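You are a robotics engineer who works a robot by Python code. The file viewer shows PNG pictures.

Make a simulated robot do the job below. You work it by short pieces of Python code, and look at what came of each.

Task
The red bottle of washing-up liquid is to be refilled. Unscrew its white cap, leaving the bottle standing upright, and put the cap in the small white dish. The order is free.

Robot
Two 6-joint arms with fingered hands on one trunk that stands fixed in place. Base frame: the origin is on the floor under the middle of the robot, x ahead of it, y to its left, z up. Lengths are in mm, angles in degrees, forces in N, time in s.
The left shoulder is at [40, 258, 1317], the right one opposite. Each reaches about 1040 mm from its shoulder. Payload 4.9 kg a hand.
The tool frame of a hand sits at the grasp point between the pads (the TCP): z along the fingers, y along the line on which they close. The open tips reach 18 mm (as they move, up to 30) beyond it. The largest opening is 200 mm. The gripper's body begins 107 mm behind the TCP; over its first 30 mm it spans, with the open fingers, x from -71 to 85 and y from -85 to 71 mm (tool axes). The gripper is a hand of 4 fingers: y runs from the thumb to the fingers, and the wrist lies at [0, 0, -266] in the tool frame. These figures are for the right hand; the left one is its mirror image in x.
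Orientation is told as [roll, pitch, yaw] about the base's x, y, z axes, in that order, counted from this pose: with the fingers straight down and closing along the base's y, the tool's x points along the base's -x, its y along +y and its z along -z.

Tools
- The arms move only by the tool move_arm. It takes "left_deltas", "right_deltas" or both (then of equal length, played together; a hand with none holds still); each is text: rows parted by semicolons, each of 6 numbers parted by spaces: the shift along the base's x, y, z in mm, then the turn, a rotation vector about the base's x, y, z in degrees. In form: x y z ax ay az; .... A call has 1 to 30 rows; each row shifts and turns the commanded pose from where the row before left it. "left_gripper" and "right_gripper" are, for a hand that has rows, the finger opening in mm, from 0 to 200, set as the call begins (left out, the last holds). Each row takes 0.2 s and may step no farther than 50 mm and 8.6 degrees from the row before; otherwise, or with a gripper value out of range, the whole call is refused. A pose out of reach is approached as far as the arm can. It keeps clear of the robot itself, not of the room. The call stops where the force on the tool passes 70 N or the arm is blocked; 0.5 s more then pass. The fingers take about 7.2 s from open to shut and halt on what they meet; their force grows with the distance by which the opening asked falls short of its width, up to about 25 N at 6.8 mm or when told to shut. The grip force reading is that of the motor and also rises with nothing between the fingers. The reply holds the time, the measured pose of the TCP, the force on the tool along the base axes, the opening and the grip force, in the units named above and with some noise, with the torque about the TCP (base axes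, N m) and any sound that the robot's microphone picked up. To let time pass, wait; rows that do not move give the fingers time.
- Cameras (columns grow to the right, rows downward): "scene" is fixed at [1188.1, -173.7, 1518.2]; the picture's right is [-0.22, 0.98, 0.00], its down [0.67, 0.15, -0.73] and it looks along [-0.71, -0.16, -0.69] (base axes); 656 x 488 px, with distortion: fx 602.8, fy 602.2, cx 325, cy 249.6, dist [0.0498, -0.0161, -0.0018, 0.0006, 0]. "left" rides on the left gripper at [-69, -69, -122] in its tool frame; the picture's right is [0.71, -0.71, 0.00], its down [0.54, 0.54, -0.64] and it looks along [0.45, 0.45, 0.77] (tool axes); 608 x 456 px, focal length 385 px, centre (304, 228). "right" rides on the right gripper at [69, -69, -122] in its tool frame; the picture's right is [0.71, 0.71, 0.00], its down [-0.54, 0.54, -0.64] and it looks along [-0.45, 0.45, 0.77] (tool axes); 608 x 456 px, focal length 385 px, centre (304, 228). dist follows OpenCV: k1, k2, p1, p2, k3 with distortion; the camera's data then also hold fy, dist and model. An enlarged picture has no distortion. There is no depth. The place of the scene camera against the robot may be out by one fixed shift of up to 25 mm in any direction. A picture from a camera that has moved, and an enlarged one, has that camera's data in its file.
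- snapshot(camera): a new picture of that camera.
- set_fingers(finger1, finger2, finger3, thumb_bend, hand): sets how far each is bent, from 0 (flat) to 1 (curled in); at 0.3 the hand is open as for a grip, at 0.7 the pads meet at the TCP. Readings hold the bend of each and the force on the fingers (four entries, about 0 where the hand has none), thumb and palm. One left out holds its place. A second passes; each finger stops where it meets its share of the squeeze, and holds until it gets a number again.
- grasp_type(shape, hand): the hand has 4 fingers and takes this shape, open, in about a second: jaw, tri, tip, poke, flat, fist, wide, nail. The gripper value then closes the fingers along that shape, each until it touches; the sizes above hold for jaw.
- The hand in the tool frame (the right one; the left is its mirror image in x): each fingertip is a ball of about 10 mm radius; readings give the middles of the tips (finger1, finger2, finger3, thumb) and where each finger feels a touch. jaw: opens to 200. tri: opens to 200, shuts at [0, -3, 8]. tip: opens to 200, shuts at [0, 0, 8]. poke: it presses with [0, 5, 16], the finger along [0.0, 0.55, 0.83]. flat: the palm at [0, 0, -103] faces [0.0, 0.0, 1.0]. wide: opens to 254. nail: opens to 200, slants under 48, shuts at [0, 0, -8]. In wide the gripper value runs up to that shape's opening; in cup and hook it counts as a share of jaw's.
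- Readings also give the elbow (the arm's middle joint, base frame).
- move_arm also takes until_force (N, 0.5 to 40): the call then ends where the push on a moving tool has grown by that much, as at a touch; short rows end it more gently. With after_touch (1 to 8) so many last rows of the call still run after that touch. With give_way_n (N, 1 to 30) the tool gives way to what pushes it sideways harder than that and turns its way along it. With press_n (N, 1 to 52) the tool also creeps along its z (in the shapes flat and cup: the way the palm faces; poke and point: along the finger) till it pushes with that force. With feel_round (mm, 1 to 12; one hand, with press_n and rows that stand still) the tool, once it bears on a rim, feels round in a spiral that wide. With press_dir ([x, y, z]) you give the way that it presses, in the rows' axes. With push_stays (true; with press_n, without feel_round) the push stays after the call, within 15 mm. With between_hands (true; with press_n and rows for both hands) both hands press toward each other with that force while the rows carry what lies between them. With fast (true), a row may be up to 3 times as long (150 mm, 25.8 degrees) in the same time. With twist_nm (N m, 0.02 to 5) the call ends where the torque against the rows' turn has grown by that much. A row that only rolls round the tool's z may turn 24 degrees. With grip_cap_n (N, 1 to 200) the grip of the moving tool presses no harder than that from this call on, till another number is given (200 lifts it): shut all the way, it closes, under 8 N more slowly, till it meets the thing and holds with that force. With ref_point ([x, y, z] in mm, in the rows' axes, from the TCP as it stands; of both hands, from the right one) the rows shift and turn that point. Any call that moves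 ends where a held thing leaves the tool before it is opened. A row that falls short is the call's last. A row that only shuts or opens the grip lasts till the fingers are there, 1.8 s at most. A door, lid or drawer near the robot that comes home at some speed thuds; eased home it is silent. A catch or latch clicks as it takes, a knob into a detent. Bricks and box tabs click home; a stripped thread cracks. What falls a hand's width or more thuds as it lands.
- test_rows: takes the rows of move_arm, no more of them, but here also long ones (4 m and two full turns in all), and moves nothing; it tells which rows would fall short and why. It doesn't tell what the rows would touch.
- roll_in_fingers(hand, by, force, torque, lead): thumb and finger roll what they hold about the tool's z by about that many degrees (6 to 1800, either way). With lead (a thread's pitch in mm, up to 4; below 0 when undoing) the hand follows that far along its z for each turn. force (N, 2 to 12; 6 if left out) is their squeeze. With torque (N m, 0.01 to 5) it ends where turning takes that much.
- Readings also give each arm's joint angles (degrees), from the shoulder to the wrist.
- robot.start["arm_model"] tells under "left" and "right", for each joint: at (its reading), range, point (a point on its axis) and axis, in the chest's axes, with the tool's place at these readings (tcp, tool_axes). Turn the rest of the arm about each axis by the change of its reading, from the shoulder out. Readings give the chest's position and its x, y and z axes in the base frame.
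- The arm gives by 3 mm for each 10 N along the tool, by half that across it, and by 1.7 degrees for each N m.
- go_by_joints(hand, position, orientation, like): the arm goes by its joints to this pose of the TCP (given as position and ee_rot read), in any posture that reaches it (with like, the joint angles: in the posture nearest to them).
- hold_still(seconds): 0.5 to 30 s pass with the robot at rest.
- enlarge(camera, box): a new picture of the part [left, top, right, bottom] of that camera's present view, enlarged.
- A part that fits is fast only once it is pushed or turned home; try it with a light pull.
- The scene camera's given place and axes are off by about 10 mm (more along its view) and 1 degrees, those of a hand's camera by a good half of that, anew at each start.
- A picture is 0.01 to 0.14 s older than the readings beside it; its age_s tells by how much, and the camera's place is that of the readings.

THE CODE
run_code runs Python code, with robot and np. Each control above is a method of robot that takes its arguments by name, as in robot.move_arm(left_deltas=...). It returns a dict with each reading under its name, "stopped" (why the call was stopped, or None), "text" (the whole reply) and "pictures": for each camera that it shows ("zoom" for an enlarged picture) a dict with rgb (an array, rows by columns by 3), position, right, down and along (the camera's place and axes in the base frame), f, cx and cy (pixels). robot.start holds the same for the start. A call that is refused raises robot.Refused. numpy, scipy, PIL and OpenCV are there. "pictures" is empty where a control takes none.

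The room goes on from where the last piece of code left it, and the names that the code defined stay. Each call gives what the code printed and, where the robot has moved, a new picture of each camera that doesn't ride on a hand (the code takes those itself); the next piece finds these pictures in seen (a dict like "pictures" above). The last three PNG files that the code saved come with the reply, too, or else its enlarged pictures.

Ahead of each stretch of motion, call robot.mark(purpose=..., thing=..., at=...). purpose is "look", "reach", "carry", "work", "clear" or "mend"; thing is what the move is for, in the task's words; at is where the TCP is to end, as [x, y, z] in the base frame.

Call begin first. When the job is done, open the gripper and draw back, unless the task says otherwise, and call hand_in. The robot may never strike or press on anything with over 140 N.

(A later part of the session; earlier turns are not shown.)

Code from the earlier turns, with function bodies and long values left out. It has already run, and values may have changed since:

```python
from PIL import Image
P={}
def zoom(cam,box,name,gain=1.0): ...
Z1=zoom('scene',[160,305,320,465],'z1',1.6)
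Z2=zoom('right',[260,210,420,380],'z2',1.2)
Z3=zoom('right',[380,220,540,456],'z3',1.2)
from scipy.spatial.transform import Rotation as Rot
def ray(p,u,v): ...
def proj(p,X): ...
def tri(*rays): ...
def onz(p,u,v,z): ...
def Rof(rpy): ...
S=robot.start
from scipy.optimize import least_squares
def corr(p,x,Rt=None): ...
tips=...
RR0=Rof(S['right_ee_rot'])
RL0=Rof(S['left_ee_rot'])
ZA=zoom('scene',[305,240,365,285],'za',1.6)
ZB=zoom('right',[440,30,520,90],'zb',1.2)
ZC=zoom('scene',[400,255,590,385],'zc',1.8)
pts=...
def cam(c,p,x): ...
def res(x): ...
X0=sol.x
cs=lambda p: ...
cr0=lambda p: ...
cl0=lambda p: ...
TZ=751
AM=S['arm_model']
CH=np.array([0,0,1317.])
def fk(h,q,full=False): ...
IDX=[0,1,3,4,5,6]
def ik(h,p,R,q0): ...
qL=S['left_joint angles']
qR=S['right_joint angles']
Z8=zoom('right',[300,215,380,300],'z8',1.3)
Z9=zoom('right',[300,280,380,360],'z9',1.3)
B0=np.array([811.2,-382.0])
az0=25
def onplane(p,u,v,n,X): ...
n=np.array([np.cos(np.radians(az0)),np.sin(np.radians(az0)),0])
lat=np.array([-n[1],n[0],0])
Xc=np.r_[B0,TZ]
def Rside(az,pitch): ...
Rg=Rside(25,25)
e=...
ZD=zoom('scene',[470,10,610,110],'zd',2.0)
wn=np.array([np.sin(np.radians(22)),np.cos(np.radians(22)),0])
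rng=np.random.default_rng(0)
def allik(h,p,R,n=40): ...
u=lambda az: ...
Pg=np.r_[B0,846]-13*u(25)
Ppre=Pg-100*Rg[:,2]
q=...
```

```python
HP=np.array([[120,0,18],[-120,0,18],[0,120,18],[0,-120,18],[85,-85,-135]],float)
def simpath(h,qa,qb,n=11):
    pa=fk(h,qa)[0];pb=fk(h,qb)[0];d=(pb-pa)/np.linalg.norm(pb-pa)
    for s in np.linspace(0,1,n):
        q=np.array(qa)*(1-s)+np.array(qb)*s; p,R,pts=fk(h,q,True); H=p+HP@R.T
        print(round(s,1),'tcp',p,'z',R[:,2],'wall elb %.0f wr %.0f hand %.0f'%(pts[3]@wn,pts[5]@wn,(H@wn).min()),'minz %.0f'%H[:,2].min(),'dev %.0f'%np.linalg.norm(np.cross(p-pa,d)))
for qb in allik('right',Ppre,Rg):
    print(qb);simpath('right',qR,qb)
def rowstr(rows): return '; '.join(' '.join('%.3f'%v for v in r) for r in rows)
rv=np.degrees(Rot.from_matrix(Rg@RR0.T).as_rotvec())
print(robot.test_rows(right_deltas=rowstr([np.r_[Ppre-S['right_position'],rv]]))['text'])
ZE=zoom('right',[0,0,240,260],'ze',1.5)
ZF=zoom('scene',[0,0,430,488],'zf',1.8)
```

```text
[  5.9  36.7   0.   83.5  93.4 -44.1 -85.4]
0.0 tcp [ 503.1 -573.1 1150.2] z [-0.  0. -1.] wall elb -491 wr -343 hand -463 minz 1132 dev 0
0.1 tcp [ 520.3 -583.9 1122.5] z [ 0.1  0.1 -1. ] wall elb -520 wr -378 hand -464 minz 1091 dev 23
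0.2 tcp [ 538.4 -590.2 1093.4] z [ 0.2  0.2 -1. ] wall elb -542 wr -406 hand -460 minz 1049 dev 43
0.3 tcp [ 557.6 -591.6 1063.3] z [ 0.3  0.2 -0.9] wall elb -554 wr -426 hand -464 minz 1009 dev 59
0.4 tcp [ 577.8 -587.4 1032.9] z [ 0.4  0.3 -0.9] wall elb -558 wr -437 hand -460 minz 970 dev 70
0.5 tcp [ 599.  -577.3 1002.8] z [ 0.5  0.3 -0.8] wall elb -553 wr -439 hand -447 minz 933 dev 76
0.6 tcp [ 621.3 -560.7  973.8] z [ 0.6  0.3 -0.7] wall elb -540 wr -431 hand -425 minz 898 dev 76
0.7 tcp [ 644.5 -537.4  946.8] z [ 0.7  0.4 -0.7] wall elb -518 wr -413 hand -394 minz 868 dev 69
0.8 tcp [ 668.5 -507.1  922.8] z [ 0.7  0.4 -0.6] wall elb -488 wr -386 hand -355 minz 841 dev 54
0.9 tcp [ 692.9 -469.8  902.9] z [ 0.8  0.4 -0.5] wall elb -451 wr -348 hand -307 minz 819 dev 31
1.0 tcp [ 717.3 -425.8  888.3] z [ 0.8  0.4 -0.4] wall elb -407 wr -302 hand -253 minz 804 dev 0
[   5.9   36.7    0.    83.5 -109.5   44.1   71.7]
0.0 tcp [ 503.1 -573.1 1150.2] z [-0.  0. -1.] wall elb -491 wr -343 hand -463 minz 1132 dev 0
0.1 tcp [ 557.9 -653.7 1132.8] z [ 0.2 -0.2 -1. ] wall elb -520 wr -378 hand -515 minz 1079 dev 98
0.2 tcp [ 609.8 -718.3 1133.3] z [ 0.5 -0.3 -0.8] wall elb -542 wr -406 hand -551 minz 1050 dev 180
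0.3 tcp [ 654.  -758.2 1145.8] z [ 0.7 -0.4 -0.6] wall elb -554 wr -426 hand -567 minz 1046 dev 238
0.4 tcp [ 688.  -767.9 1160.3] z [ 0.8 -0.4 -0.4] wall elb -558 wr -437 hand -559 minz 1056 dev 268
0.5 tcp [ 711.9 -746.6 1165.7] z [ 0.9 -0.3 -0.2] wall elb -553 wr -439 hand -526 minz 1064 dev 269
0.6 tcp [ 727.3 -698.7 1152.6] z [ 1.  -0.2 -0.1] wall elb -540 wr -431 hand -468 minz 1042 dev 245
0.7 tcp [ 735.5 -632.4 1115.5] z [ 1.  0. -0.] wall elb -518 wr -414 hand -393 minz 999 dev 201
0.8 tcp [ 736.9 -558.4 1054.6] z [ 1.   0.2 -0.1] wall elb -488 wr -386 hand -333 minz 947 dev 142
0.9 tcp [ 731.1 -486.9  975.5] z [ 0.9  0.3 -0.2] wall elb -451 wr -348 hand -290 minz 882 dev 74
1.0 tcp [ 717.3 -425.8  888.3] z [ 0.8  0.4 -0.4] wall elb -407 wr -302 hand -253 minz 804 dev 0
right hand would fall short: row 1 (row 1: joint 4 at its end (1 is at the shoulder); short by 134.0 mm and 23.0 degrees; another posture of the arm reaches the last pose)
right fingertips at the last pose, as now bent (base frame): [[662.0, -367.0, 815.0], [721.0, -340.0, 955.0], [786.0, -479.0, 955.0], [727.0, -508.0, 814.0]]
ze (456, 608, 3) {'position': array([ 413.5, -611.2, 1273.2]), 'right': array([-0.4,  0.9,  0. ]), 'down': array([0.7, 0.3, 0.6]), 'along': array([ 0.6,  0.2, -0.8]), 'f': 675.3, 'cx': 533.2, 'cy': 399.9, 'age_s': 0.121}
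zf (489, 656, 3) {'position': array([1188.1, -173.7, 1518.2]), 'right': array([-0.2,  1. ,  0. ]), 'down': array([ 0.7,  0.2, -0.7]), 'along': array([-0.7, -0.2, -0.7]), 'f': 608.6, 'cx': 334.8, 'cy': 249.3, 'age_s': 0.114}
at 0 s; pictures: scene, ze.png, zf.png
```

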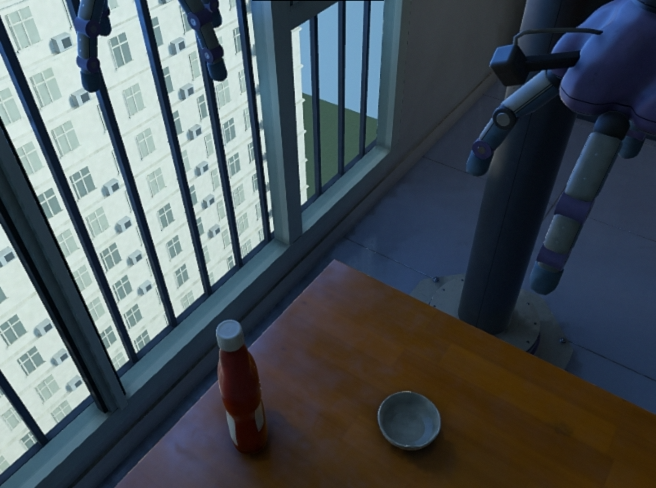

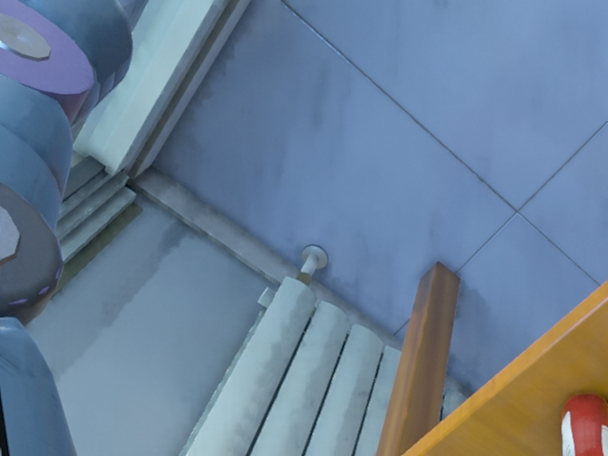

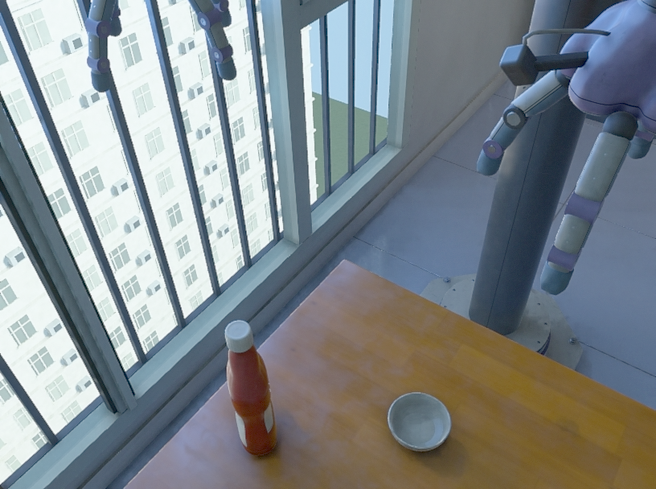

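```python
ZG=zoom('right',[20,0,170,150],'zg',1.5)
ZH=zoom('scene',[240,110,450,290],'zh',2.0)
ZI=zoom('scene',[20,300,270,488],'zi',2.0)
for uv in [(152,166),(250,1),(282,0),(517,212),(607,122),(457,269),(292,262)]:
    X=onz(cr0(ZE),*uv,0);Xu=onz(ZE,*uv,0);print(uv,X,X@wn,Xu@wn)
```

```text
zg (456, 608, 3) {'position': array([ 413.5, -611.2, 1273.2]), 'right': array([-0.4,  0.9,  0. ]), 'down': array([0.7, 0.3, 0.6]), 'along': array([ 0.6,  0.2, -0.8]), 'f': 1170.5, 'cx': 924.2, 'cy': 693.1, 'age_s': 0.121}
zh (489, 656, 3) {'position': array([1188.1, -173.7, 1518.2]), 'right': array([-0.2,  1. ,  0. ]), 'down': array([ 0.7,  0.2, -0.7]), 'along': array([-0.7, -0.2, -0.7]), 'f': 1640.2, 'cx': 273.9, 'cy': 378.7, 'age_s': 0.114}
zi (489, 656, 3) {'position': array([1188.1, -173.7, 1518.2]), 'right': array([-0.2,  1. ,  0. ]), 'down': array([ 0.7,  0.2, -0.7]), 'along': array([-0.7, -0.2, -0.7]), 'f': 1574.0, 'cx': 793.5, 'cy': -131.1, 'age_s': 0.114}
(152, 166) [ 1121.  -1088.1     0. ] -588.9192539332605 -585.1377616183173
(250, 1) [ 770.1 -954.4    0. ] -596.4498967119181 -593.3124262173462
(282, 0) [ 748.5 -906.3    0. ] -559.8722596702324 -556.6932613747131
(517, 212) [ 942.  -414.4    0. ] -31.349691458954734 -26.528037362149863
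(607, 122) [ 718.  -326.7    0. ] -33.954528451010084 -30.477055077790613
(457, 269) [1108.1 -484.3    0. ] -33.95915115759368 -28.14334506824316
(292, 262) [1224. -808.    0.] -290.6148149791951 -285.1102784860285
at 0 s; pictures: zg.png, zh.png, zi.png
```

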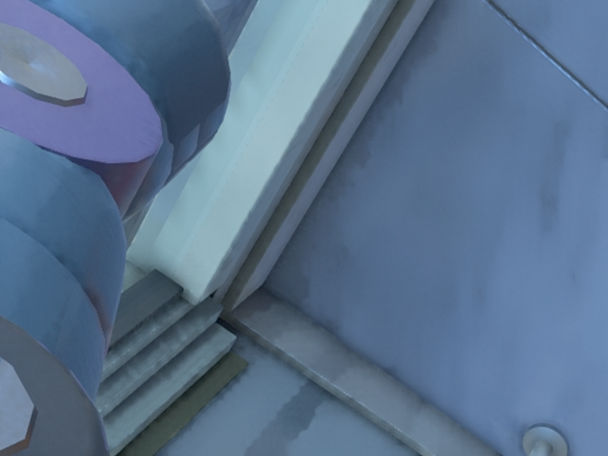

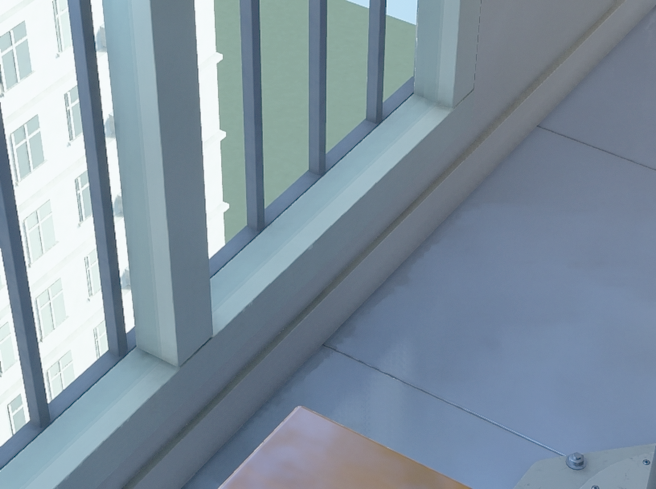

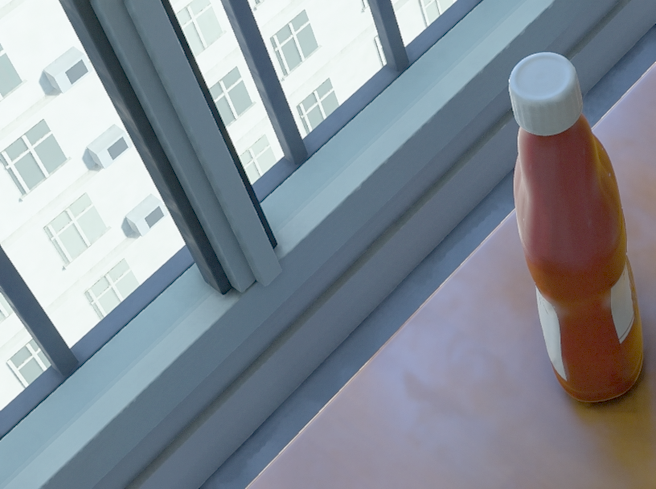

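```python
# line features: (cam,pic,uv,line id)
L=[('s',ZH,uv,'wall') for uv in [(541,127),(326,346),(186,488)]]+[('s',ZI,(203,488),'wall')]+[('r',ZG,uv,'wall') for uv in [(263,286),(435,0)]]
L+=[('s',ZI,uv,'side') for uv in [(247,488),(655,63)]]+[('s',ZA,(50,488),'side'),('r',ZB,(30,448),'side'),('r',Z2,(2,161),'side'),('r',Z2,(194,2),'side')]
L+=[('s',ZC,uv,'front') for uv in [(0,144),(655,462)]]+[('s',ZA,(655,370),'front'),('r',ZB,(477,455),'front'),('r',Z3,(472,0),'front0'),('l',P['left'],(492,0),'front'),('l',P['left'],(87,358),'front')]
L=[l for l in L if l[3]!='front0']
L+=[('s',ZH,uv,'t1') for uv in [(326,346),(560,455)]]+[('s',ZC,(655,350),'t1')]
L+=[('r',ZE,uv,'t2') for uv in [(282,0),(517,212)]]+[('r',ZE,uv,'t3') for uv in [(607,122),(457,269)]]
VL=[('s',ZH,(192,0),(212,335)),('s',ZH,(481,0),(474,88)),('s',ZI,(168,0),(278,246)),('s',ZI,(55,0),(190,250))]
pts.pop('bolt',None)
def res2(x):
    r=list(res(x[:28])); th=np.radians(x[28]); nw=np.array([np.sin(th),np.cos(th),0]); nf=np.array([np.cos(th),-np.sin(th),0]); tz=x[27]
    D={'wall':(nw,x[29],0),'side':(nw,x[30],tz),'front':(nf,x[31],tz),'t1':(nf,x[32],0),'t2':(nf,x[33],0),'t3':(nw,x[34],0)}
    for c,p,uv,k in L:
        nn,d,z=D[k]; r.append((onz(cam(c,p,x),*uv,z)@nn-d)/(3 if z==0 else 1.5))
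    for c,p,a,b in VL:
        q=cam(c,p,x); m=np.cross(ray(q,*a)[1],ray(q,*b)[1]); r.append(m[2]*p['f']/2)
    return np.array(r)
sol=least_squares(res2,np.r_[X0[:28],22,-600,-144,550,0,1000,-30]);X1=sol.x
np.set_printoptions(precision=2,suppress=True)
print(X1[:18].reshape(-1,6),X1[18],X1[19:28].reshape(-1,3),X1[28:],res2(X1),sep='\n')
print(np.sqrt(np.diag(np.linalg.inv(sol.jac.T@sol.jac)))[19:])
```

```text
[[12.5  10.21  3.77 -0.72 -1.13  1.12]
 [ 6.27 -0.7  -0.47  0.23  0.3   0.17]
 [-3.75 -1.61  3.84  0.01 -0.36 -0.26]]
2.8642602731709617
[[ 811.01 -381.98  976.34]
 [ 760.59 -165.83  777.03]
 [ 457.66 -341.2   750.33]]
[  21.4  -610.36 -150.65  550.28 -172.2  1032.85  -47.73]
[ 0.83  0.68  0.25 -0.9  -1.41  1.4   1.57 -0.18 -0.12  0.47  0.61  0.34
 -0.94 -0.4   0.96  0.01 -0.72 -0.52  0.72  1.38  0.01 -0.89 -0.21 -0.45
 -0.15 -0.7   0.01 -0.46 -0.14  1.36  0.18 -0.14  0.38 -0.44 -0.34  0.73
  0.11 -0.15 -0.04  0.05 -0.4  -0.23  0.05  0.23 -0.02  0.06 -0.03 -0.06
 -0.   -0.31 -0.09  0.25  0.16 -0.12  0.09 -0.01 -0.05  0.34 -0.25  0.26
 -0.33 -0.48 -0.08  0.06  0.57  0.22  0.3  -0.16 -0.33 -0.12  0.08 -0.16
  0.21 -0.04 -0.02  0.02  0.66 -0.66 -0.13 -0.08  0.07 -1.05]
[1.69 1.23 2.72 2.14 1.28 3.2  2.11 1.42 2.71 0.17 4.64 2.72 1.99 5.82
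 5.43 5.34]
at 0 s; pictures: none, as the robot has not moved
```

```python
X0=X1.copy(); th=np.radians(X1[28]); wn=np.array([np.sin(th),np.cos(th),0]); nf=np.array([np.cos(th),-np.sin(th),0]); TZ=750.3
np.set_printoptions(precision=1,suppress=True)
C=onz(cr0(ZG),263,286,0); print('corner',C@wn,C@nf)
for uv in [(228,311),(220,305),(197,304),(183,289),(128,262)]:
    X=onplane(cr0(ZG),*uv,nf,C+(0 if uv[0]>225 else 12)*nf);print(uv,X@wn,X[2])
for Z,uv in [(ZH,(178,366)),(ZH,(212,335)),(ZH,(455,106)),(ZI,(265,285)),(ZI,(283,270))]:
    X=onplane(cs(Z),*uv,wn,-615*wn);print(uv,'along wall',X@nf,X[2])
qb=np.array([5.9,36.7,0,83.5,93.4,-44.1,-85.4])
for s in np.linspace(0,1,11):
    pts_=fk('right',np.array(qR)*(1-s)+qb*s,True)[2];print(round(s,1),[np.array([p@wn,p@nf,p[2]]) for p in pts_[3:6]])
ZJ=zoom('scene',[500,0,656,120],'zj',2.2)
```

```text
corner -609.330929008734 1446.2654070810297
(228, 311) -612.6722074101941 76.77486796157427
(220, 305) -624.354777979856 59.05891686154882
(197, 304) -638.2241124268708 81.05779765950638
(183, 289) -656.5728663143976 73.17557477956029
(128, 262) -704.4372329722125 88.58953644227199
(178, 366) along wall 130.70191024461334 201.334963129083
(212, 335) along wall 64.66008996128154 199.81204730538616
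(455, 106) along wall -498.48017686833964 200.16084393183883
(265, 285) along wall 824.8363689430755 179.4084370660289
(283, 270) along wall 802.8852306526921 176.75722268011805
0.0 [array([-494.5,  315.7, 1501.7]), array([-464.3,  442.6, 1485.3]), array([-350. ,  677.8, 1415.9])]
0.1 [array([-523.6,  311.3, 1455.7]), array([-497.1,  439.3, 1441.6]), array([-384.7,  678.9, 1385.7])]
0.2 [array([-544.8,  306.5, 1405.7]), array([-521.9,  435.3, 1393.2]), array([-412.7,  679. , 1349.6])]
0.3 [array([-557.5,  301.5, 1353.2]), array([-537.9,  431. , 1341.2]), array([-432.8,  678.1, 1308.4])]
0.4 [array([-561.4,  296.7, 1299.2]), array([-544.6,  426.5, 1286.9]), array([-444.2,  676.6, 1263.6])]
0.5 [array([-556.5,  292.1, 1245.4]), array([-541.8,  422. , 1232. ]), array([-446.1,  674.6, 1216.5])]
0.6 [array([-542.7,  287.8, 1192.9]), array([-529.2,  417.7, 1177.8]), array([-438.2,  672.3, 1168.5])]
0.7 [array([-520.6,  283.7, 1143.2]), array([-507.2,  413.4, 1125.8]), array([-420.3,  669.5, 1121.4])]
0.8 [array([-490.6,  279.8, 1097.6]), array([-476.3,  409. , 1077.7]), array([-392.4,  666.2, 1076.7])]
0.9 [array([-453.5,  275.9, 1057.1]), array([-437. ,  404.4, 1034.6]), array([-355.1,  662.2, 1036.1])]
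1.0 [array([-410.2,  271.8, 1022.7]), array([-390.4,  399.4,  997.9]), array([-308.9,  657.3, 1001.1])]
zj (489, 656, 3) {'position': array([1188.1, -173.7, 1518.2]), 'right': array([-0.2,  1. ,  0. ]), 'down': array([ 0.7,  0.2, -0.7]), 'along': array([-0.7, -0.2, -0.7]), 'f': 2475.0, 'cx': -694.9, 'cy': 1011.2, 'age_s': 0.114}
at 0 s; pictures: zj.png
```

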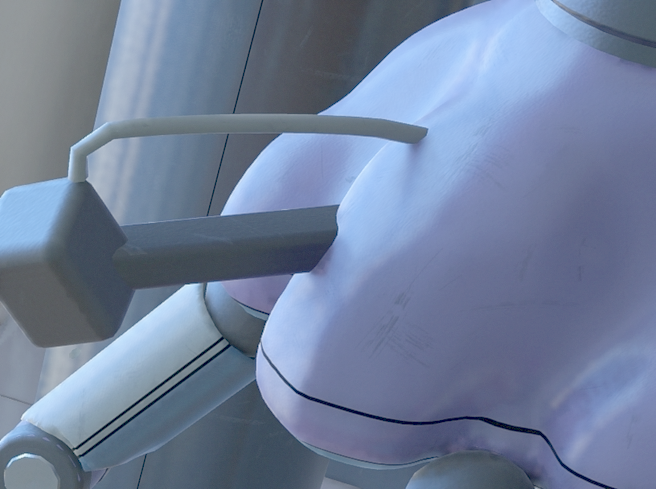

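```python
B0=np.array([811.0,-382.0]); DISH=np.array([760.6,-165.8,777.0])
def rpy(R): return Rot.from_matrix(R@np.diag([-1,1,-1])).as_euler('xyz',degrees=True)
Pg=np.r_[B0,841]-13*u(25); Ppre=Pg-100*Rg[:,2]
qb,e=ik('right',Ppre,Rg,qb); print(qb,e,rpy(Rg))
robot.mark(purpose='reach',thing='red bottle of washing-up liquid',at=[float(v) for v in Pg])
r=robot.go_by_joints(hand='right',position=[float(v) for v in Ppre],orientation=[float(v) for v in rpy(Rg)],like=[float(v) for v in qb])
print(r['text'])
def snap(c,name=None,gain=1.3):
    p=robot.snapshot(camera=c)['pictures'][c]
    im=np.clip(255*(p['rgb']/255.)**(1/gain),0,255).astype(np.uint8)
    Image.fromarray(im).resize((im.shape[1]*2,im.shape[0]*2),Image.LANCZOS).save((name or c)+'.png'); return p
R1=snap('right'); r1=r
```

```text
[  5.9  36.3   0.   82.9  93.7 -43.9 -86.4] 0.0 [ 56.6 -39.9 -42.1]
time_s: 5.2
left_position: [736.9, -36.1, 1166.0]
left_ee_rot: [-0.1, -0.1, -22.2]
left_force: [-1.9, -1.5, 0.7]
left_torque: [0.0, 0.0, 0.0]
left_opening: 199.8
left_gripper_force: 0.0
left_shape: jaw
left_bend: [0.3, 0.3, 0.3, 0.3]
left_finger forces: [0.0, 0.0, 0.1, 0.0, 0.0, 0.0]
left_fingertips: [[-110.5, 0.1, 8.2], [0.7, 111.0, 7.5], [109.6, -0.1, 7.7], [0.6, -109.5, 7.9]]
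left_joint angles: [83.9, -23.3, 0.0, 27.6, 118.6, 146.4, -148.8]
left_elbow: [384.4, 108.9, 1314.2]
right_position: [717.2, -425.9, 883.3]
right_ee_rot: [56.7, -39.9, -42.3]
right_force: [0.6, -0.4, -0.7]
right_torque: [0.05, 0.02, -0.01]
right_opening: 199.9
right_gripper_force: 0.0
right_shape: jaw
right_bend: [0.3, 0.3, 0.3, 0.3]
right_finger forces: [0.0, 0.0, 0.0, 0.0, 0.1, 0.1]
right_fingertips: [[109.6, -0.4, 8.2], [0.5, 109.0, 8.6], [-109.2, -0.6, 8.4], [0.2, -110.4, 8.0]]
right_joint angles: [5.8, 36.3, 0.0, 83.1, 93.1, -43.7, -86.0]
right_elbow: [104.7, -480.3, 1020.0]
chest position: [0.5, -0.7, 1316.5]
chest axes: [[1.0, 0.0, 0.0001], [0.0, 1.0, 0.0], [-0.0001, 0.0, 1.0]]
at 5 s; pictures: scene, right.png
```

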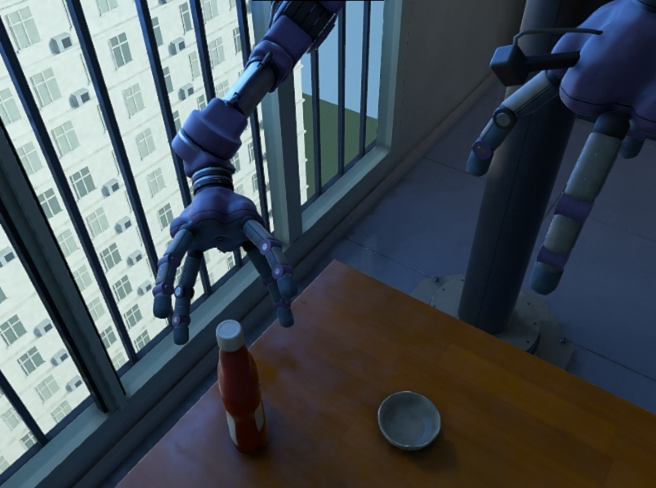

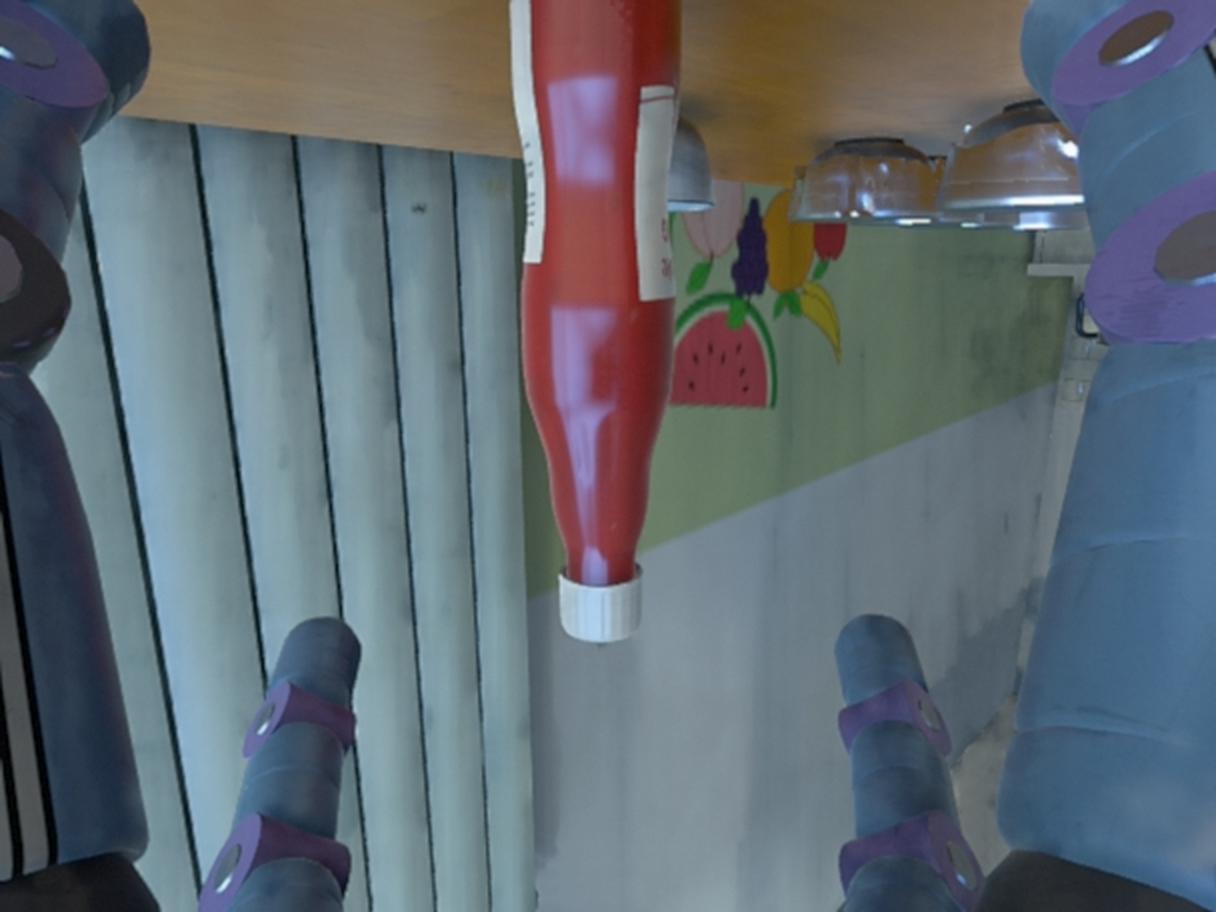

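```python
def crr(p,r): return corr(p,X0[6:12],Rof(r['right_ee_rot']))
def cll(p,r): return corr(p,X0[12:18],Rof(r['left_ee_rot']))
c=crr(R1,r1); Xc=np.r_[B0,TZ]
for v,a,b in [(0,510,682),(90,513,680),(180,523,671),(260,525,675),(320,522,674),(370,525,671),(420,536,662),(480,549,651),(540,560,642),(560,566,636),(572,559,642),(620,560,641)]:
    A=onplane(c,a/2,v/2,n,Xc)-Xc;Bb=onplane(c,b/2,v/2,n,Xc)-Xc
    print(round((A[2]+Bb[2])/2),round(A@lat,1),round(Bb@lat,1),round((Bb-A)@lat,1))
for v in (586,641): print('cap edge',onplane(c,300,v/2,n,Xc-15*n))
ZK=zoom('right',[250,255,350,335],'zk',1.2)
ZL=zoom('scene',[135,220,315,360],'zl',2.0)
for t in r1['right_fingertips']:
    X=np.array(r1['right_position'])+Rof(r1['right_ee_rot'])@(np.array(t)-[0,0,X0[18]]);print(X,proj(cs(ZL),X))
```

```text
20 -26.8 24.7 51.5
45 -26.7 24.7 51.4
71 -24.4 22.4 46.8
95 -24.5 24.2 48.7
115 -26.0 24.2 50.3
131 -25.5 23.6 49.1
148 -22.3 20.8 43.1
170 -18.3 17.3 35.6
192 -14.8 14.4 29.2
200 -12.8 12.4 25.1
204 -15.4 14.6 29.9
223 -15.3 14.4 29.7
cap edge [ 797.6 -388.7  953.3]
cap edge [ 797.6 -388.7  974. ]
zk (456, 608, 3) {'position': array([ 579.7, -490. ,  848. ]), 'right': array([-0.4,  0.9, -0. ]), 'down': array([-0.2, -0.1,  1. ]), 'along': array([0.9, 0.4, 0.3]), 'f': 2194.7, 'cx': 326.8, 'cy': -153.9, 'age_s': 0.106}
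zl (489, 656, 3) {'position': array([1188.1, -173.7, 1518.2]), 'right': array([-0.2,  1. ,  0. ]), 'down': array([ 0.7,  0.2, -0.7]), 'along': array([-0.7, -0.2, -0.7]), 'f': 2104.1, 'cx': 675.6, 'cy': 103.2, 'age_s': 0.132}
[ 659.4 -367.6  810.5] [542.3 353.9]
[ 718.7 -339.9  950.5] [546.1 248.7]
[ 783.7 -480.6  950.6] [113.  315.8]
[ 724.3 -508.5  810.2] [179.2 412.8]
at 5 s; pictures: zk.png, zl.png
```

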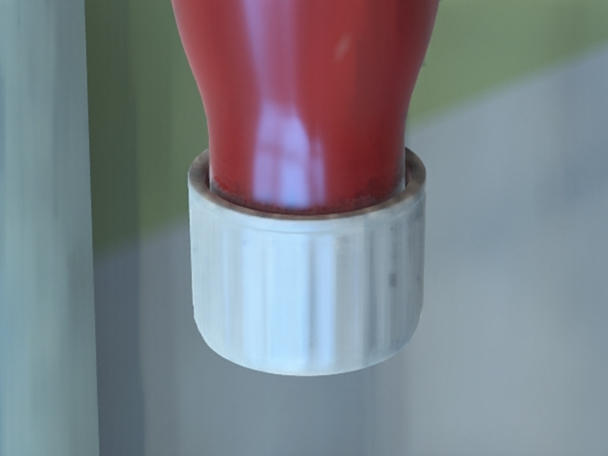

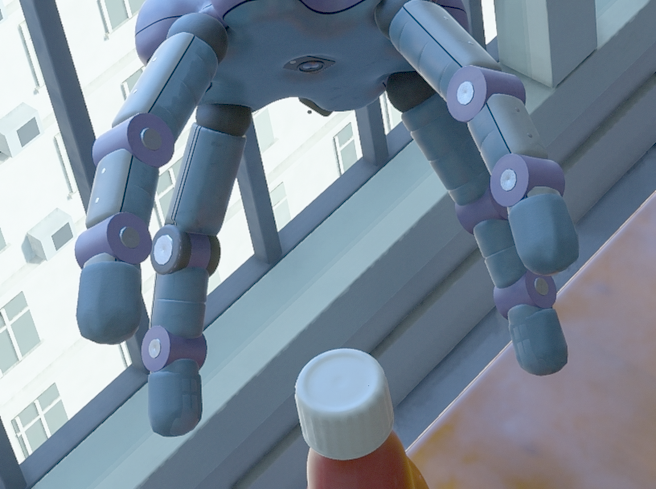

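```python
CMD={'right':[Ppre.copy(),Rg.copy()],'left':[np.array(S['left_position']),Rof([0,0,-22.2])]}
ease=lambda s:s*s*(3-2*s)
def line(h,p,R=None,N=8):
    p0,R0=CMD[h]; R=R0 if R is None else R; w=Rot.from_matrix(R@R0.T).as_rotvec()
    return [(p0+(np.array(p)-p0)*ease(s),Rot.from_rotvec(w*ease(s)).as_matrix()@R0) for s in np.arange(1,N+1)/N]
def torows(h,poses):
    p0,R0=CMD[h]; rows=[]
    for p,R in poses:
        rows.append(np.r_[p-p0,np.degrees(Rot.from_matrix(R@R0.T).as_rotvec())]); p0,R0=p,R
    return rows
def show(r,hs):
    print('t',r['time_s'],'stopped',r['stopped'])
    for l in r['text'].split('\n'):
        if not l.startswith(('left_','right_','chest','time_s')) or any(l.startswith(h+'_') for h in hs): print('  ',l)
def go(left=None,right=None,quiet=False,**kw):
    global last
    hs=[]
    for h,ps in(('left',left),('right',right)):
        if ps is not None: kw[h+'_deltas']=rowstr(torows(h,ps)); hs.append(h)
    r=robot.move_arm(**kw); last=r
    for h,ps in(('left',left),('right',right)):
        if ps is not None:
            CMD[h]=[np.array(ps[-1][0]),ps[-1][1]] if not r['stopped'] else [np.array(r[h+'_position']),Rof(r[h+'_ee_rot'])]
    if not quiet: show(r,hs)
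    return r
stay=lambda h,N:[tuple(CMD[h])]*N
fl=lambda p:[round(float(v),1) for v in p]
Pg=np.r_[B0,841]-9*u(25)-0.5*lat
robot.mark(purpose='reach',thing='red bottle of washing-up liquid',at=fl(Pg))
r=go(right=line('right',Pg,N=12),right_gripper=115)
if not r['stopped'] and max(r['right_finger forces'])<1:
    r=go(right=stay('right',8),right_gripper=0)
ZM=zoom('scene',[165,280,335,470],'zm',2.0)
R2=snap('right')
```

```text
t 7.9 stopped None
   right_position: [802.8, -385.6, 840.9]
   right_ee_rot: [56.8, -39.9, -42.1]
   right_force: [0.3, 0.2, 0.0]
   right_torque: [0.0, -0.02, -0.02]
   right_opening: 114.2
   right_gripper_force: 0.0
   right_shape: jaw
   right_bend: [0.47, 0.47, 0.47, 0.47]
   right_finger forces: [0.0, 0.0, 0.0, 0.0, 0.1, 0.0]
   right_fingertips: [[67.2, 0.9, 7.1], [-0.2, 66.9, 8.3], [-67.5, 0.5, 7.1], [-0.1, -67.2, 8.2]]
   right_joint angles: [22.0, 22.9, 0.0, 62.1, 88.5, -46.6, -97.2]
   right_elbow: [199.2, -400.9, 1010.3]
   right joints allow a turn about the tool's z of: [270.0, -70.0]
t 11.8 stopped None
   right_position: [805.2, -386.3, 844.1]
   right_ee_rot: [56.8, -39.9, -42.2]
   right_force: [1.3, 0.6, 6.0]
   right_mean force: [0.95, 0.05, 2.98]
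   right_torque: [0.03, 0.09, 0.0]
   right_opening: 64.6
   right_gripper_force: 25.0
   right_shape: jaw
   right_bend: [0.62, 0.58, 0.59, 0.57]
   right_finger forces: [25.2, 25.6, 26.1, 0.1, 24.5, 0.1]
   right_fingertips: [[33.2, 6.9, 4.8], [4.2, 39.9, 7.2], [-37.8, -2.7, 6.3], [0.9, -37.9, 6.0]]
   right_touch: [[29.1, 2.2, 12.6], [-0.8, 34.8, 5.9], [-33.8, 0.2, 5.3], [4.8, -33.7, 7.5]]
   right_joint angles: [22.1, 23.0, 0.0, 62.4, 88.1, -46.7, -96.5]
   right_elbow: [197.7, -404.7, 1010.2]
   right joints allow a turn about the tool's z of: [270.0, -70.0]
zm (489, 656, 3) {'position': array([1188.1, -173.7, 1518.2]), 'right': array([-0.2,  1. ,  0. ]), 'down': array([ 0.7,  0.2, -0.7]), 'along': array([-0.7, -0.2, -0.7]), 'f': 1557.0, 'cx': 521.0, 'cy': -78.6, 'age_s': 0.109}
at 12 s; pictures: scene, zm.png, right.png
```

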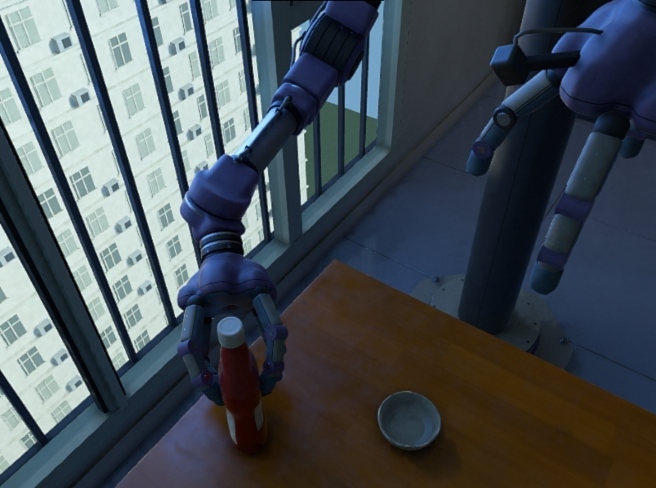

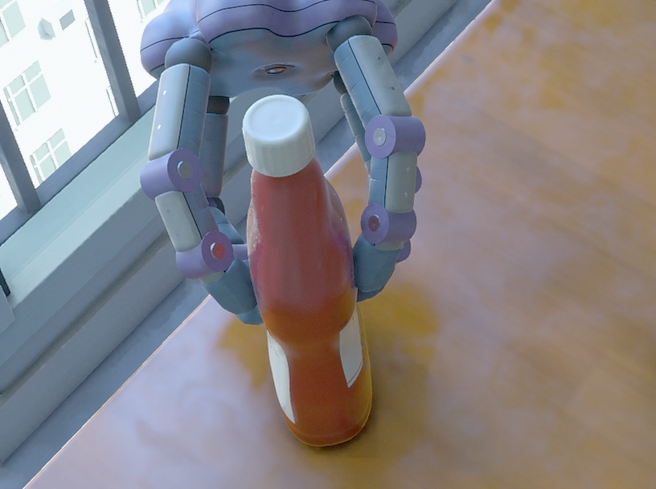

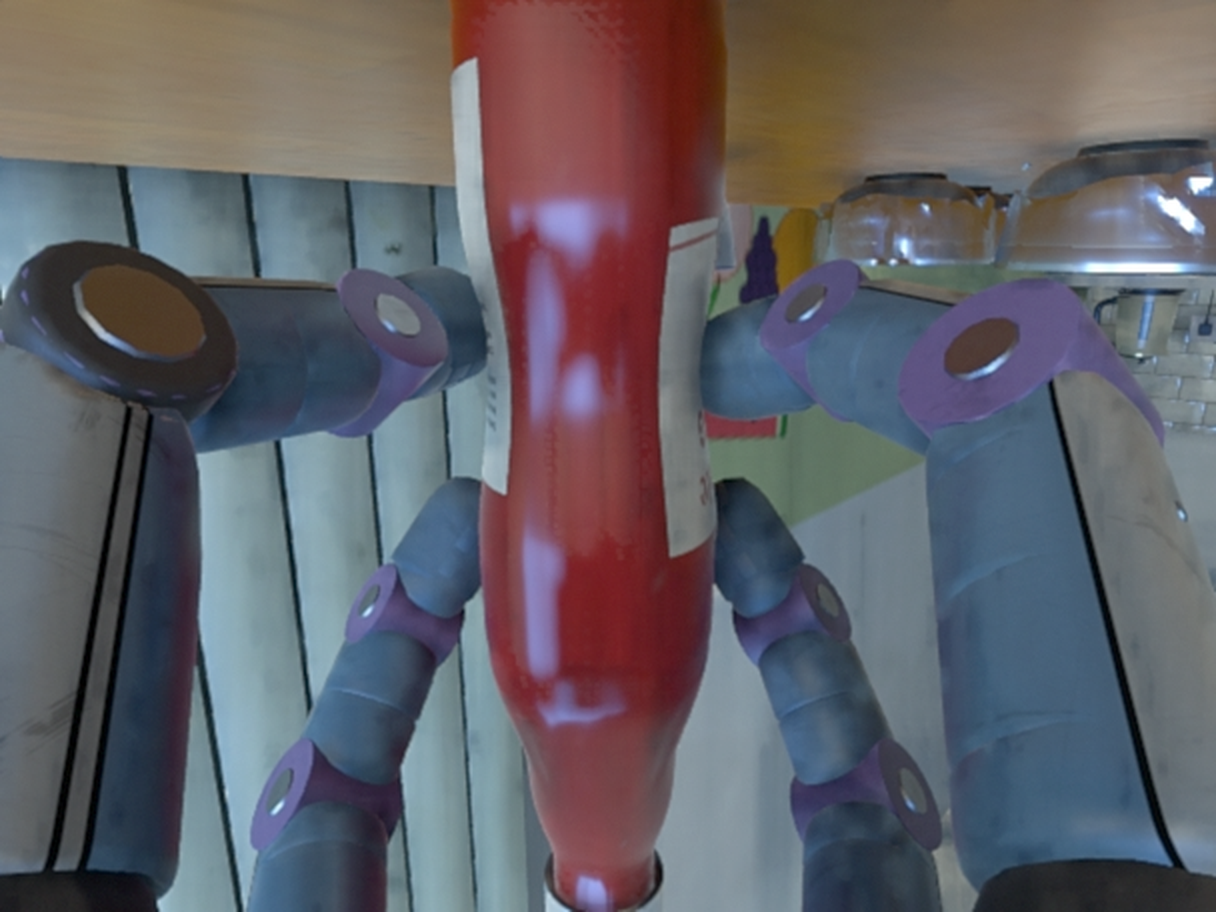

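```python
r2=last
print('cap top now',onz(cs(ZM),277,120,976.3),'before',onz(cs(Z1),293,73,976.3))
print('base front now',onz(cs(ZM),326,446,752),'before',onz(cs(Z1),352,456,752))
print('cap low rim',onz(crr(R2,r2),604.5/2,878/2,953.3))
def Rtilt(az,tilt,yaw):
    return Rot.from_rotvec(np.radians(tilt)*np.cross([0,0,-1],u(az))).as_matrix()@Rof([0,0,yaw])
qw=ik('left',np.array([745,5,972]),Rof([0,0,130]),[62,-21,0,40,122,130,10])[0];print(qw)
for tilt in (30,33,36,40):
    for az in (-70,-60,-50,-40,-30):
        print(tilt,az,ik('left',np.array([758,-162,788]),Rtilt(az,tilt,130),[50,-20,0,20,130,60,10]))
```

```text
cap top now [ 807.2 -381.   976.3] before [ 810.9 -381.8  976.3]
base front now [ 845.5 -369.6  752. ] before [ 847.3 -371.   752. ]
cap low rim [ 806.9 -381.7  953.3]
[ 63.7 -20.8   0.   36.2 126.  126.4  12.2]
30 -70 (array([ 47.8, -23. ,   0. ,  33.4, 164. ,  76.7,  32.6]), 41.7)
30 -60 (array([ 47.5, -23. ,   0. ,  32.8, 164. ,  72.3,  33.4]), 34.3)
30 -50 (array([ 48.1, -23. ,   0. ,  30.6, 164. ,  67.3,  34.8]), 33.4)
30 -40 (array([ 50. , -23. ,   0. ,  26.1, 164. ,  61.5,  37. ]), 40.5)
30 -30 (array([ 54.6, -23. ,   0. ,  17.3, 164. ,  54.4,  40.9]), 52.7)
33 -70 (array([ 45.4, -23. ,   0. ,  37.4, 164. ,  77.7,  31.5]), 48.2)
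33 -60 (array([ 44.9, -23. ,   0. ,  37. , 164. ,  72.9,  32.4]), 39.9)
33 -50 (array([ 45.2, -23. ,   0. ,  35.2, 164. ,  67.5,  33.7]), 37.1)
33 -40 (array([ 46.6, -23. ,   0. ,  31.3, 164. ,  61.4,  35.7]), 42.3)
33 -30 (array([ 50.6, -23. ,   0. ,  23.1, 164. ,  53.9,  39.4]), 54.1)
36 -70 (array([ 43.2, -23. ,   0. ,  40.9, 164. ,  78.6,  30.6]), 56.6)
36 -60 (array([ 42.6, -23. ,   0. ,  40.6, 164. ,  73.5,  31.5]), 47.8)
36 -50 (array([ 42.7, -23. ,   0. ,  39. , 164. ,  67.6,  32.9]), 43.2)
36 -40 (array([ 43.7, -23. ,   0. ,  35.6, 164. ,  61.1,  34.8]), 45.8)
36 -30 (array([ 46.5, -23. ,   0. ,  29. , 164. ,  53.5,  37.9]), 56.2)
40 -70 (array([ 40.8, -23. ,   0. ,  45. , 164. ,  79.8,  29.6]), 69.9)
40 -60 (array([ 40.1, -23. ,   0. ,  44.7, 164. ,  74. ,  30.6]), 60.7)
40 -50 (array([ 40.1, -23. ,   0. ,  43.1, 164. ,  67.5,  32.1]), 54.4)
40 -40 (array([ 40.8, -23. ,   0. ,  39.8, 164. ,  60. ,  34.1]), 53.5)
40 -30 (array([ 42.6, -23. ,   0. ,  34.3, 164. ,  51.8,  37. ]), 60.2)
at 12 s; pictures: none, as the robot has not moved
```

```python
def best(h,p,tilt,lo5,hi5,lo6,hi6,q0):
    rg=np.array(AM[h]['range']);rg[4]=lo5,hi5;rg[5]=lo6,hi6; I=[0,1,3,4,5]
    def f(x):
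        q=np.zeros(7);q[I]=x;pp,RR=fk(h,q)
        return np.r_[pp-p,10*max(0,np.degrees(np.arccos(-RR[2,2]))-tilt)]
    s=least_squares(f,np.array(q0,float)[I],bounds=(rg[I,0],rg[I,1]));q=np.zeros(7);q[I]=s.x;pp,RR=fk(h,q)
    return q,pp,round(np.degrees(np.arccos(-RR[2,2])),1),round(np.degrees(np.arctan2(RR[1,2],RR[0,2])),1)
for tilt in (25,30,35,40,50,60):
    print(tilt,'A',best('left',np.array([758,-162,788]),tilt,0,164,0,164,[48,-22,0,30,160,65,0]))
    print(tilt,'B',best('left',np.array([758,-162,788]),tilt,-100,120,-164,0,[48,-22,0,30,30,-65,0]))
print(allik('left',np.array([745,5,972]),Rof([0,0,-22])))
```

```text
25 A (array([ 53.3, -23. ,   0. ,  23.3, 164. ,  70. ,   0. ]), array([ 751.1, -131.3,  792. ]), np.float64(25.3), np.float64(-57.7))
25 B (array([ 62.3, -23. ,   0. ,   7.3,  24.8, -61.3,   0. ]), array([ 748.4, -144.5,  792.2]), np.float64(25.7), np.float64(-61.1))
30 A (array([ 50.9, -23. ,   0. ,  27. , 164. ,  69.8,   0. ]), array([ 753.2, -131.4,  791.5]), np.float64(26.8), np.float64(-56.2))
30 B (array([ 61.1, -23. ,   0. ,   7.5,  26.1, -55.7,   0. ]), array([ 755.6, -158. ,  789.1]), np.float64(30.2), np.float64(-59.1))
35 A (array([ 50.9, -23. ,   0. ,  27. , 164. ,  69.8,   0. ]), array([ 753.2, -131.4,  791.5]), np.float64(26.8), np.float64(-56.2))
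35 B (array([ 50.9, -22.6,   0. ,  23.6,  28.8, -60.3,   0. ]), array([ 757.7, -161.6,  788.1]), np.float64(35.0), np.float64(-59.5))
40 A (array([ 50.9, -23. ,   0. ,  27. , 164. ,  69.8,   0. ]), array([ 753.2, -131.4,  791.5]), np.float64(26.8), np.float64(-56.2))
40 B (array([ 46.4, -22.1,   0. ,  29.9,  32.1, -60. ,   0. ]), array([ 758., -162.,  788.]), np.float64(39.2), np.float64(-59.3))
50 A (array([ 50.9, -23. ,   0. ,  27. , 164. ,  69.8,   0. ]), array([ 753.2, -131.4,  791.5]), np.float64(26.8), np.float64(-56.2))
50 B (array([ 46.4, -22.1,   0. ,  29.9,  32.1, -60. ,   0. ]), array([ 758., -162.,  788.]), np.float64(39.2), np.float64(-59.3))
60 A (array([ 50.9, -23. ,   0. ,  27. , 164. ,  69.8,   0. ]), array([ 753.2, -131.4,  791.5]), np.float64(26.8), np.float64(-56.2))
60 B (array([ 46.4, -22.1,   0. ,  29.9,  32.1, -60. ,   0. ]), array([ 758., -162.,  788.]), np.float64(39.2), np.float64(-59.3))
[array([  63.7,  -20.8,    0. ,   36.2,   35.5, -126.4,  129.7])]
at 12 s; pictures: none, as the robot has not moved
```

```python
CMD['right']=[np.array([805.2,-386.3,843.0]),Rg.copy()]
HOME=CMD['right'][0].copy()
W=np.array([745.,0.]); Rw=Rside(45,25)
Pw=np.r_[W,843.0]-3*u(45)
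def arc(h,p,R,N,lift):
    p0,R0=CMD[h]; w=Rot.from_matrix(R@R0.T).as_rotvec(); out=[]
    for s in np.arange(1,N+1)/N:
        a=ease(np.clip((s-.08)/.84,0,1))
        up=ease(min(1,s/.33)); dn=ease(min(1,(1-s)/.33))
        q=p0+(p-p0)*a; top=min(p0[2],p[2])+lift
        q[2]=p0[2]+(top-p0[2])*up if s<.5 else p[2]+(top-p[2])*dn
        out.append((q,Rot.from_rotvec(w*a).as_matrix()@R0))
    return out
N=22
pr=arc('right',Pw+[0,0,6],Rw,N,55)
pl=line('left',np.r_[W,1090],Rof([0,0,-48]),N)
print(np.array([p for p,R in pr]))
t=robot.test_rows(left_deltas=rowstr(torows('left',pl)),right_deltas=rowstr(torows('right',pr)))['text'];print(t)
if 'fall short' not in t:
    robot.mark(purpose='carry',thing='red bottle of washing-up liquid',at=fl(Pw))
    r=go(left=pl,right=pr,left_gripper=80)
    L3=snap('left');R3=snap('right');r3=r
```

```text
[[ 805.2 -386.3  845.8]
 [ 805.2 -386.1  853.2]
 [ 804.4 -381.3  863.4]
 [ 802.7 -370.7  874.7]
 [ 800.1 -355.   885.3]
 [ 796.9 -334.9  893.6]
 [ 793.  -311.2  897.8]
 [ 788.7 -284.5  898. ]
 [ 784.  -255.6  898. ]
 [ 779.1 -225.3  898. ]
 [ 774.  -194.2  898. ]
 [ 769.  -163.1  898. ]
 [ 764.1 -132.8  898. ]
 [ 759.4 -103.9  898. ]
 [ 755.1  -77.3  897.8]
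 [ 751.2  -53.5  894.1]
 [ 748.   -33.4  886.7]
 [ 745.4  -17.7  877.2]
 [ 743.7   -7.1  867.2]
 [ 742.9   -2.3  858.1]
 [ 742.9   -2.1  851.5]
 [ 742.9   -2.1  849. ]]
left hand would fall short: row 18, 20 (row 18: joint 2, 6 at its end (1 is at the shoulder); short by 5.0 mm and 1.0 degrees; another posture of the arm reaches the last pose)
right hand would fall short: row 19, 20 (row 19: the arm would meet the robot's body; short by 15.0 mm and 1.0 degrees; no clear posture reaches the last pose from here; it does with the tool turned by [-4.0, 11.0, 10.0] degrees about the base axes)
left fingertips at the last pose, as now bent (base frame): [[818.0, -82.0, 1082.0], [826.0, 74.0, 1082.0], [671.0, 82.0, 1082.0], [663.0, -74.0, 1082.0]]
right fingertips at the last pose, as now bent (base frame): [[719.0, 16.0, 828.0], [731.0, 32.0, 867.0], [773.0, -11.0, 867.0], [756.0, -25.0, 820.0]]
at 12 s; pictures: scene
```

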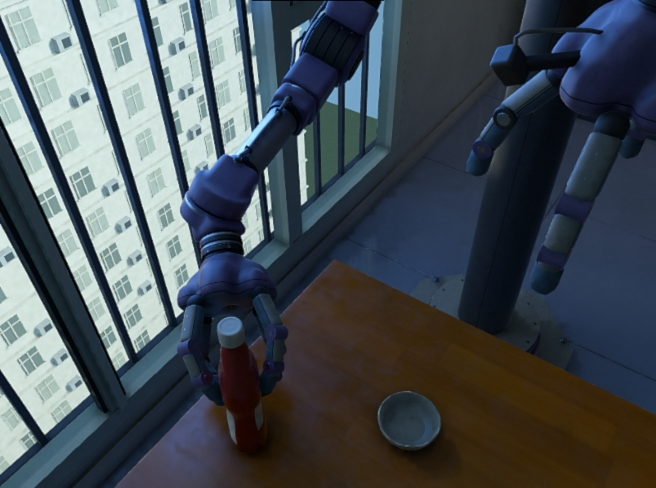

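```python
for az in (52,56,60,65):
    W=np.array([748.,-2.]); Rw=Rside(az,25); Pw=np.r_[W,843.0]-3*u(az)
    pr=arc('right',Pw+[0,0,6],Rw,N,55)+[(Pw-[0,0,5],Rw)]
    pl=line('left',np.r_[W,1090],Rof([0,0,-40]),N); pl=pl+pl[-1:]
    print(az,robot.test_rows(left_deltas=rowstr(torows('left',pl)),right_deltas=rowstr(torows('right',pr)))['text'])
```

```text
52 every row is in reach
left fingertips at the last pose, as now bent (base frame): [[832.0, -72.0, 1082.0], [818.0, 82.0, 1082.0], [663.0, 69.0, 1082.0], [677.0, -86.0, 1082.0]]
right fingertips at the last pose, as now bent (base frame): [[720.0, 10.0, 817.0], [730.0, 28.0, 856.0], [777.0, -10.0, 856.0], [762.0, -26.0, 809.0]]
56 every row is in reach
left fingertips at the last pose, as now bent (base frame): [[832.0, -72.0, 1082.0], [818.0, 82.0, 1082.0], [663.0, 69.0, 1082.0], [677.0, -86.0, 1082.0]]
right fingertips at the last pose, as now bent (base frame): [[719.0, 9.0, 817.0], [728.0, 27.0, 856.0], [778.0, -8.0, 856.0], [764.0, -25.0, 809.0]]
60 every row is in reach
left fingertips at the last pose, as now bent (base frame): [[832.0, -72.0, 1082.0], [818.0, 82.0, 1082.0], [663.0, 69.0, 1082.0], [677.0, -86.0, 1082.0]]
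right fingertips at the last pose, as now bent (base frame): [[719.0, 7.0, 817.0], [726.0, 26.0, 856.0], [778.0, -5.0, 856.0], [765.0, -23.0, 809.0]]
65 every row is in reach
left fingertips at the last pose, as now bent (base frame): [[832.0, -72.0, 1082.0], [818.0, 82.0, 1082.0], [663.0, 69.0, 1082.0], [677.0, -86.0, 1082.0]]
right fingertips at the last pose, as now bent (base frame): [[718.0, 4.0, 817.0], [724.0, 24.0, 856.0], [778.0, -2.0, 856.0], [767.0, -21.0, 809.0]]
at 12 s; pictures: scene
```

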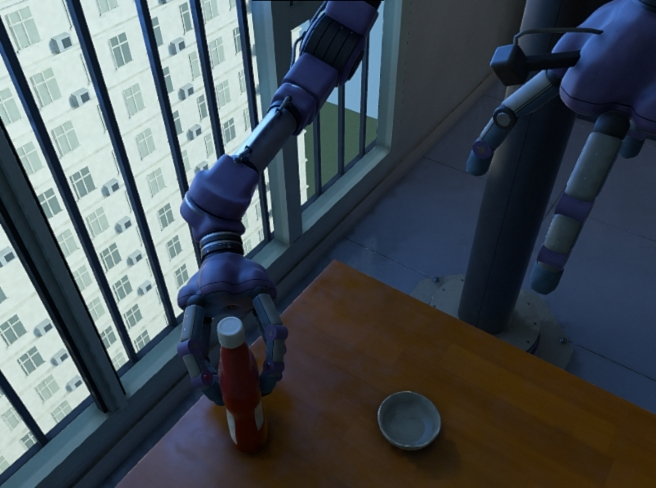

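```python
azw=56; Rw=Rside(azw,25); Pw=np.r_[W,843.0]-3*u(azw)
pr=arc('right',Pw+[0,0,6],Rw,N,55); pl=line('left',np.r_[W,1090],Rof([0,0,-40]),N)
robot.mark(purpose='carry',thing='red bottle of washing-up liquid',at=fl(Pw))
r=go(left=pl,right=pr,left_gripper=80); print(Pw)
L3=snap('left');R3=snap('right');r3=r
```

```text
t 16.7 stopped None
   left_position: [748.8, -1.7, 1090.3]
   left_ee_rot: [-0.2, -0.1, -39.7]
   left_force: [0.1, 0.1, -0.1]
   left_torque: [0.03, 0.02, -0.01]
   left_opening: 80.1
   left_gripper_force: 0.0
   left_shape: jaw
   left_bend: [0.54, 0.54, 0.54, 0.54]
   left_finger forces: [0.0, 0.1, 0.0, 0.0, 0.1, 0.0]
   left_fingertips: [[-50.3, -0.5, 7.9], [0.4, 50.0, 8.2], [50.3, 0.1, 8.0], [-0.2, -50.1, 8.0]]
   left_joint angles: [73.7, -21.2, 0.0, 35.2, 118.8, 141.8, -166.8]
   left_elbow: [383.0, 120.6, 1251.3]
   right_position: [745.5, -2.5, 847.0]
   right_ee_rot: [56.5, -39.8, -10.8]
   right_force: [0.2, -0.1, -4.2]
   right_torque: [-0.07, -0.01, -0.04]
   right_opening: 63.5
   right_gripper_force: 24.8
   right_shape: jaw
   right_bend: [0.61, 0.58, 0.59, 0.57]
   right_finger forces: [24.0, 29.2, 28.2, 0.0, 23.6, 0.1]
   right_fingertips: [[33.9, 5.3, 6.4], [4.8, 39.4, 6.7], [-37.8, -2.7, 6.3], [0.2, -39.4, 6.6]]
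   right_touch: [[30.1, 0.6, 11.6], [0.1, 34.7, 7.0], [-32.6, 1.5, 5.2], [5.6, -35.4, 6.3]]
   right_joint angles: [22.6, -5.7, 0.0, 68.1, 73.1, -68.4, -98.4]
   right_elbow: [211.7, -220.7, 987.0]
   left joints allow a turn about the tool's z of: [0.0, -340.0]
   right joints allow a turn about the tool's z of: [270.0, -70.0]
[746.3  -4.5 843. ]
at 17 s; pictures: scene, left.png, right.png
```

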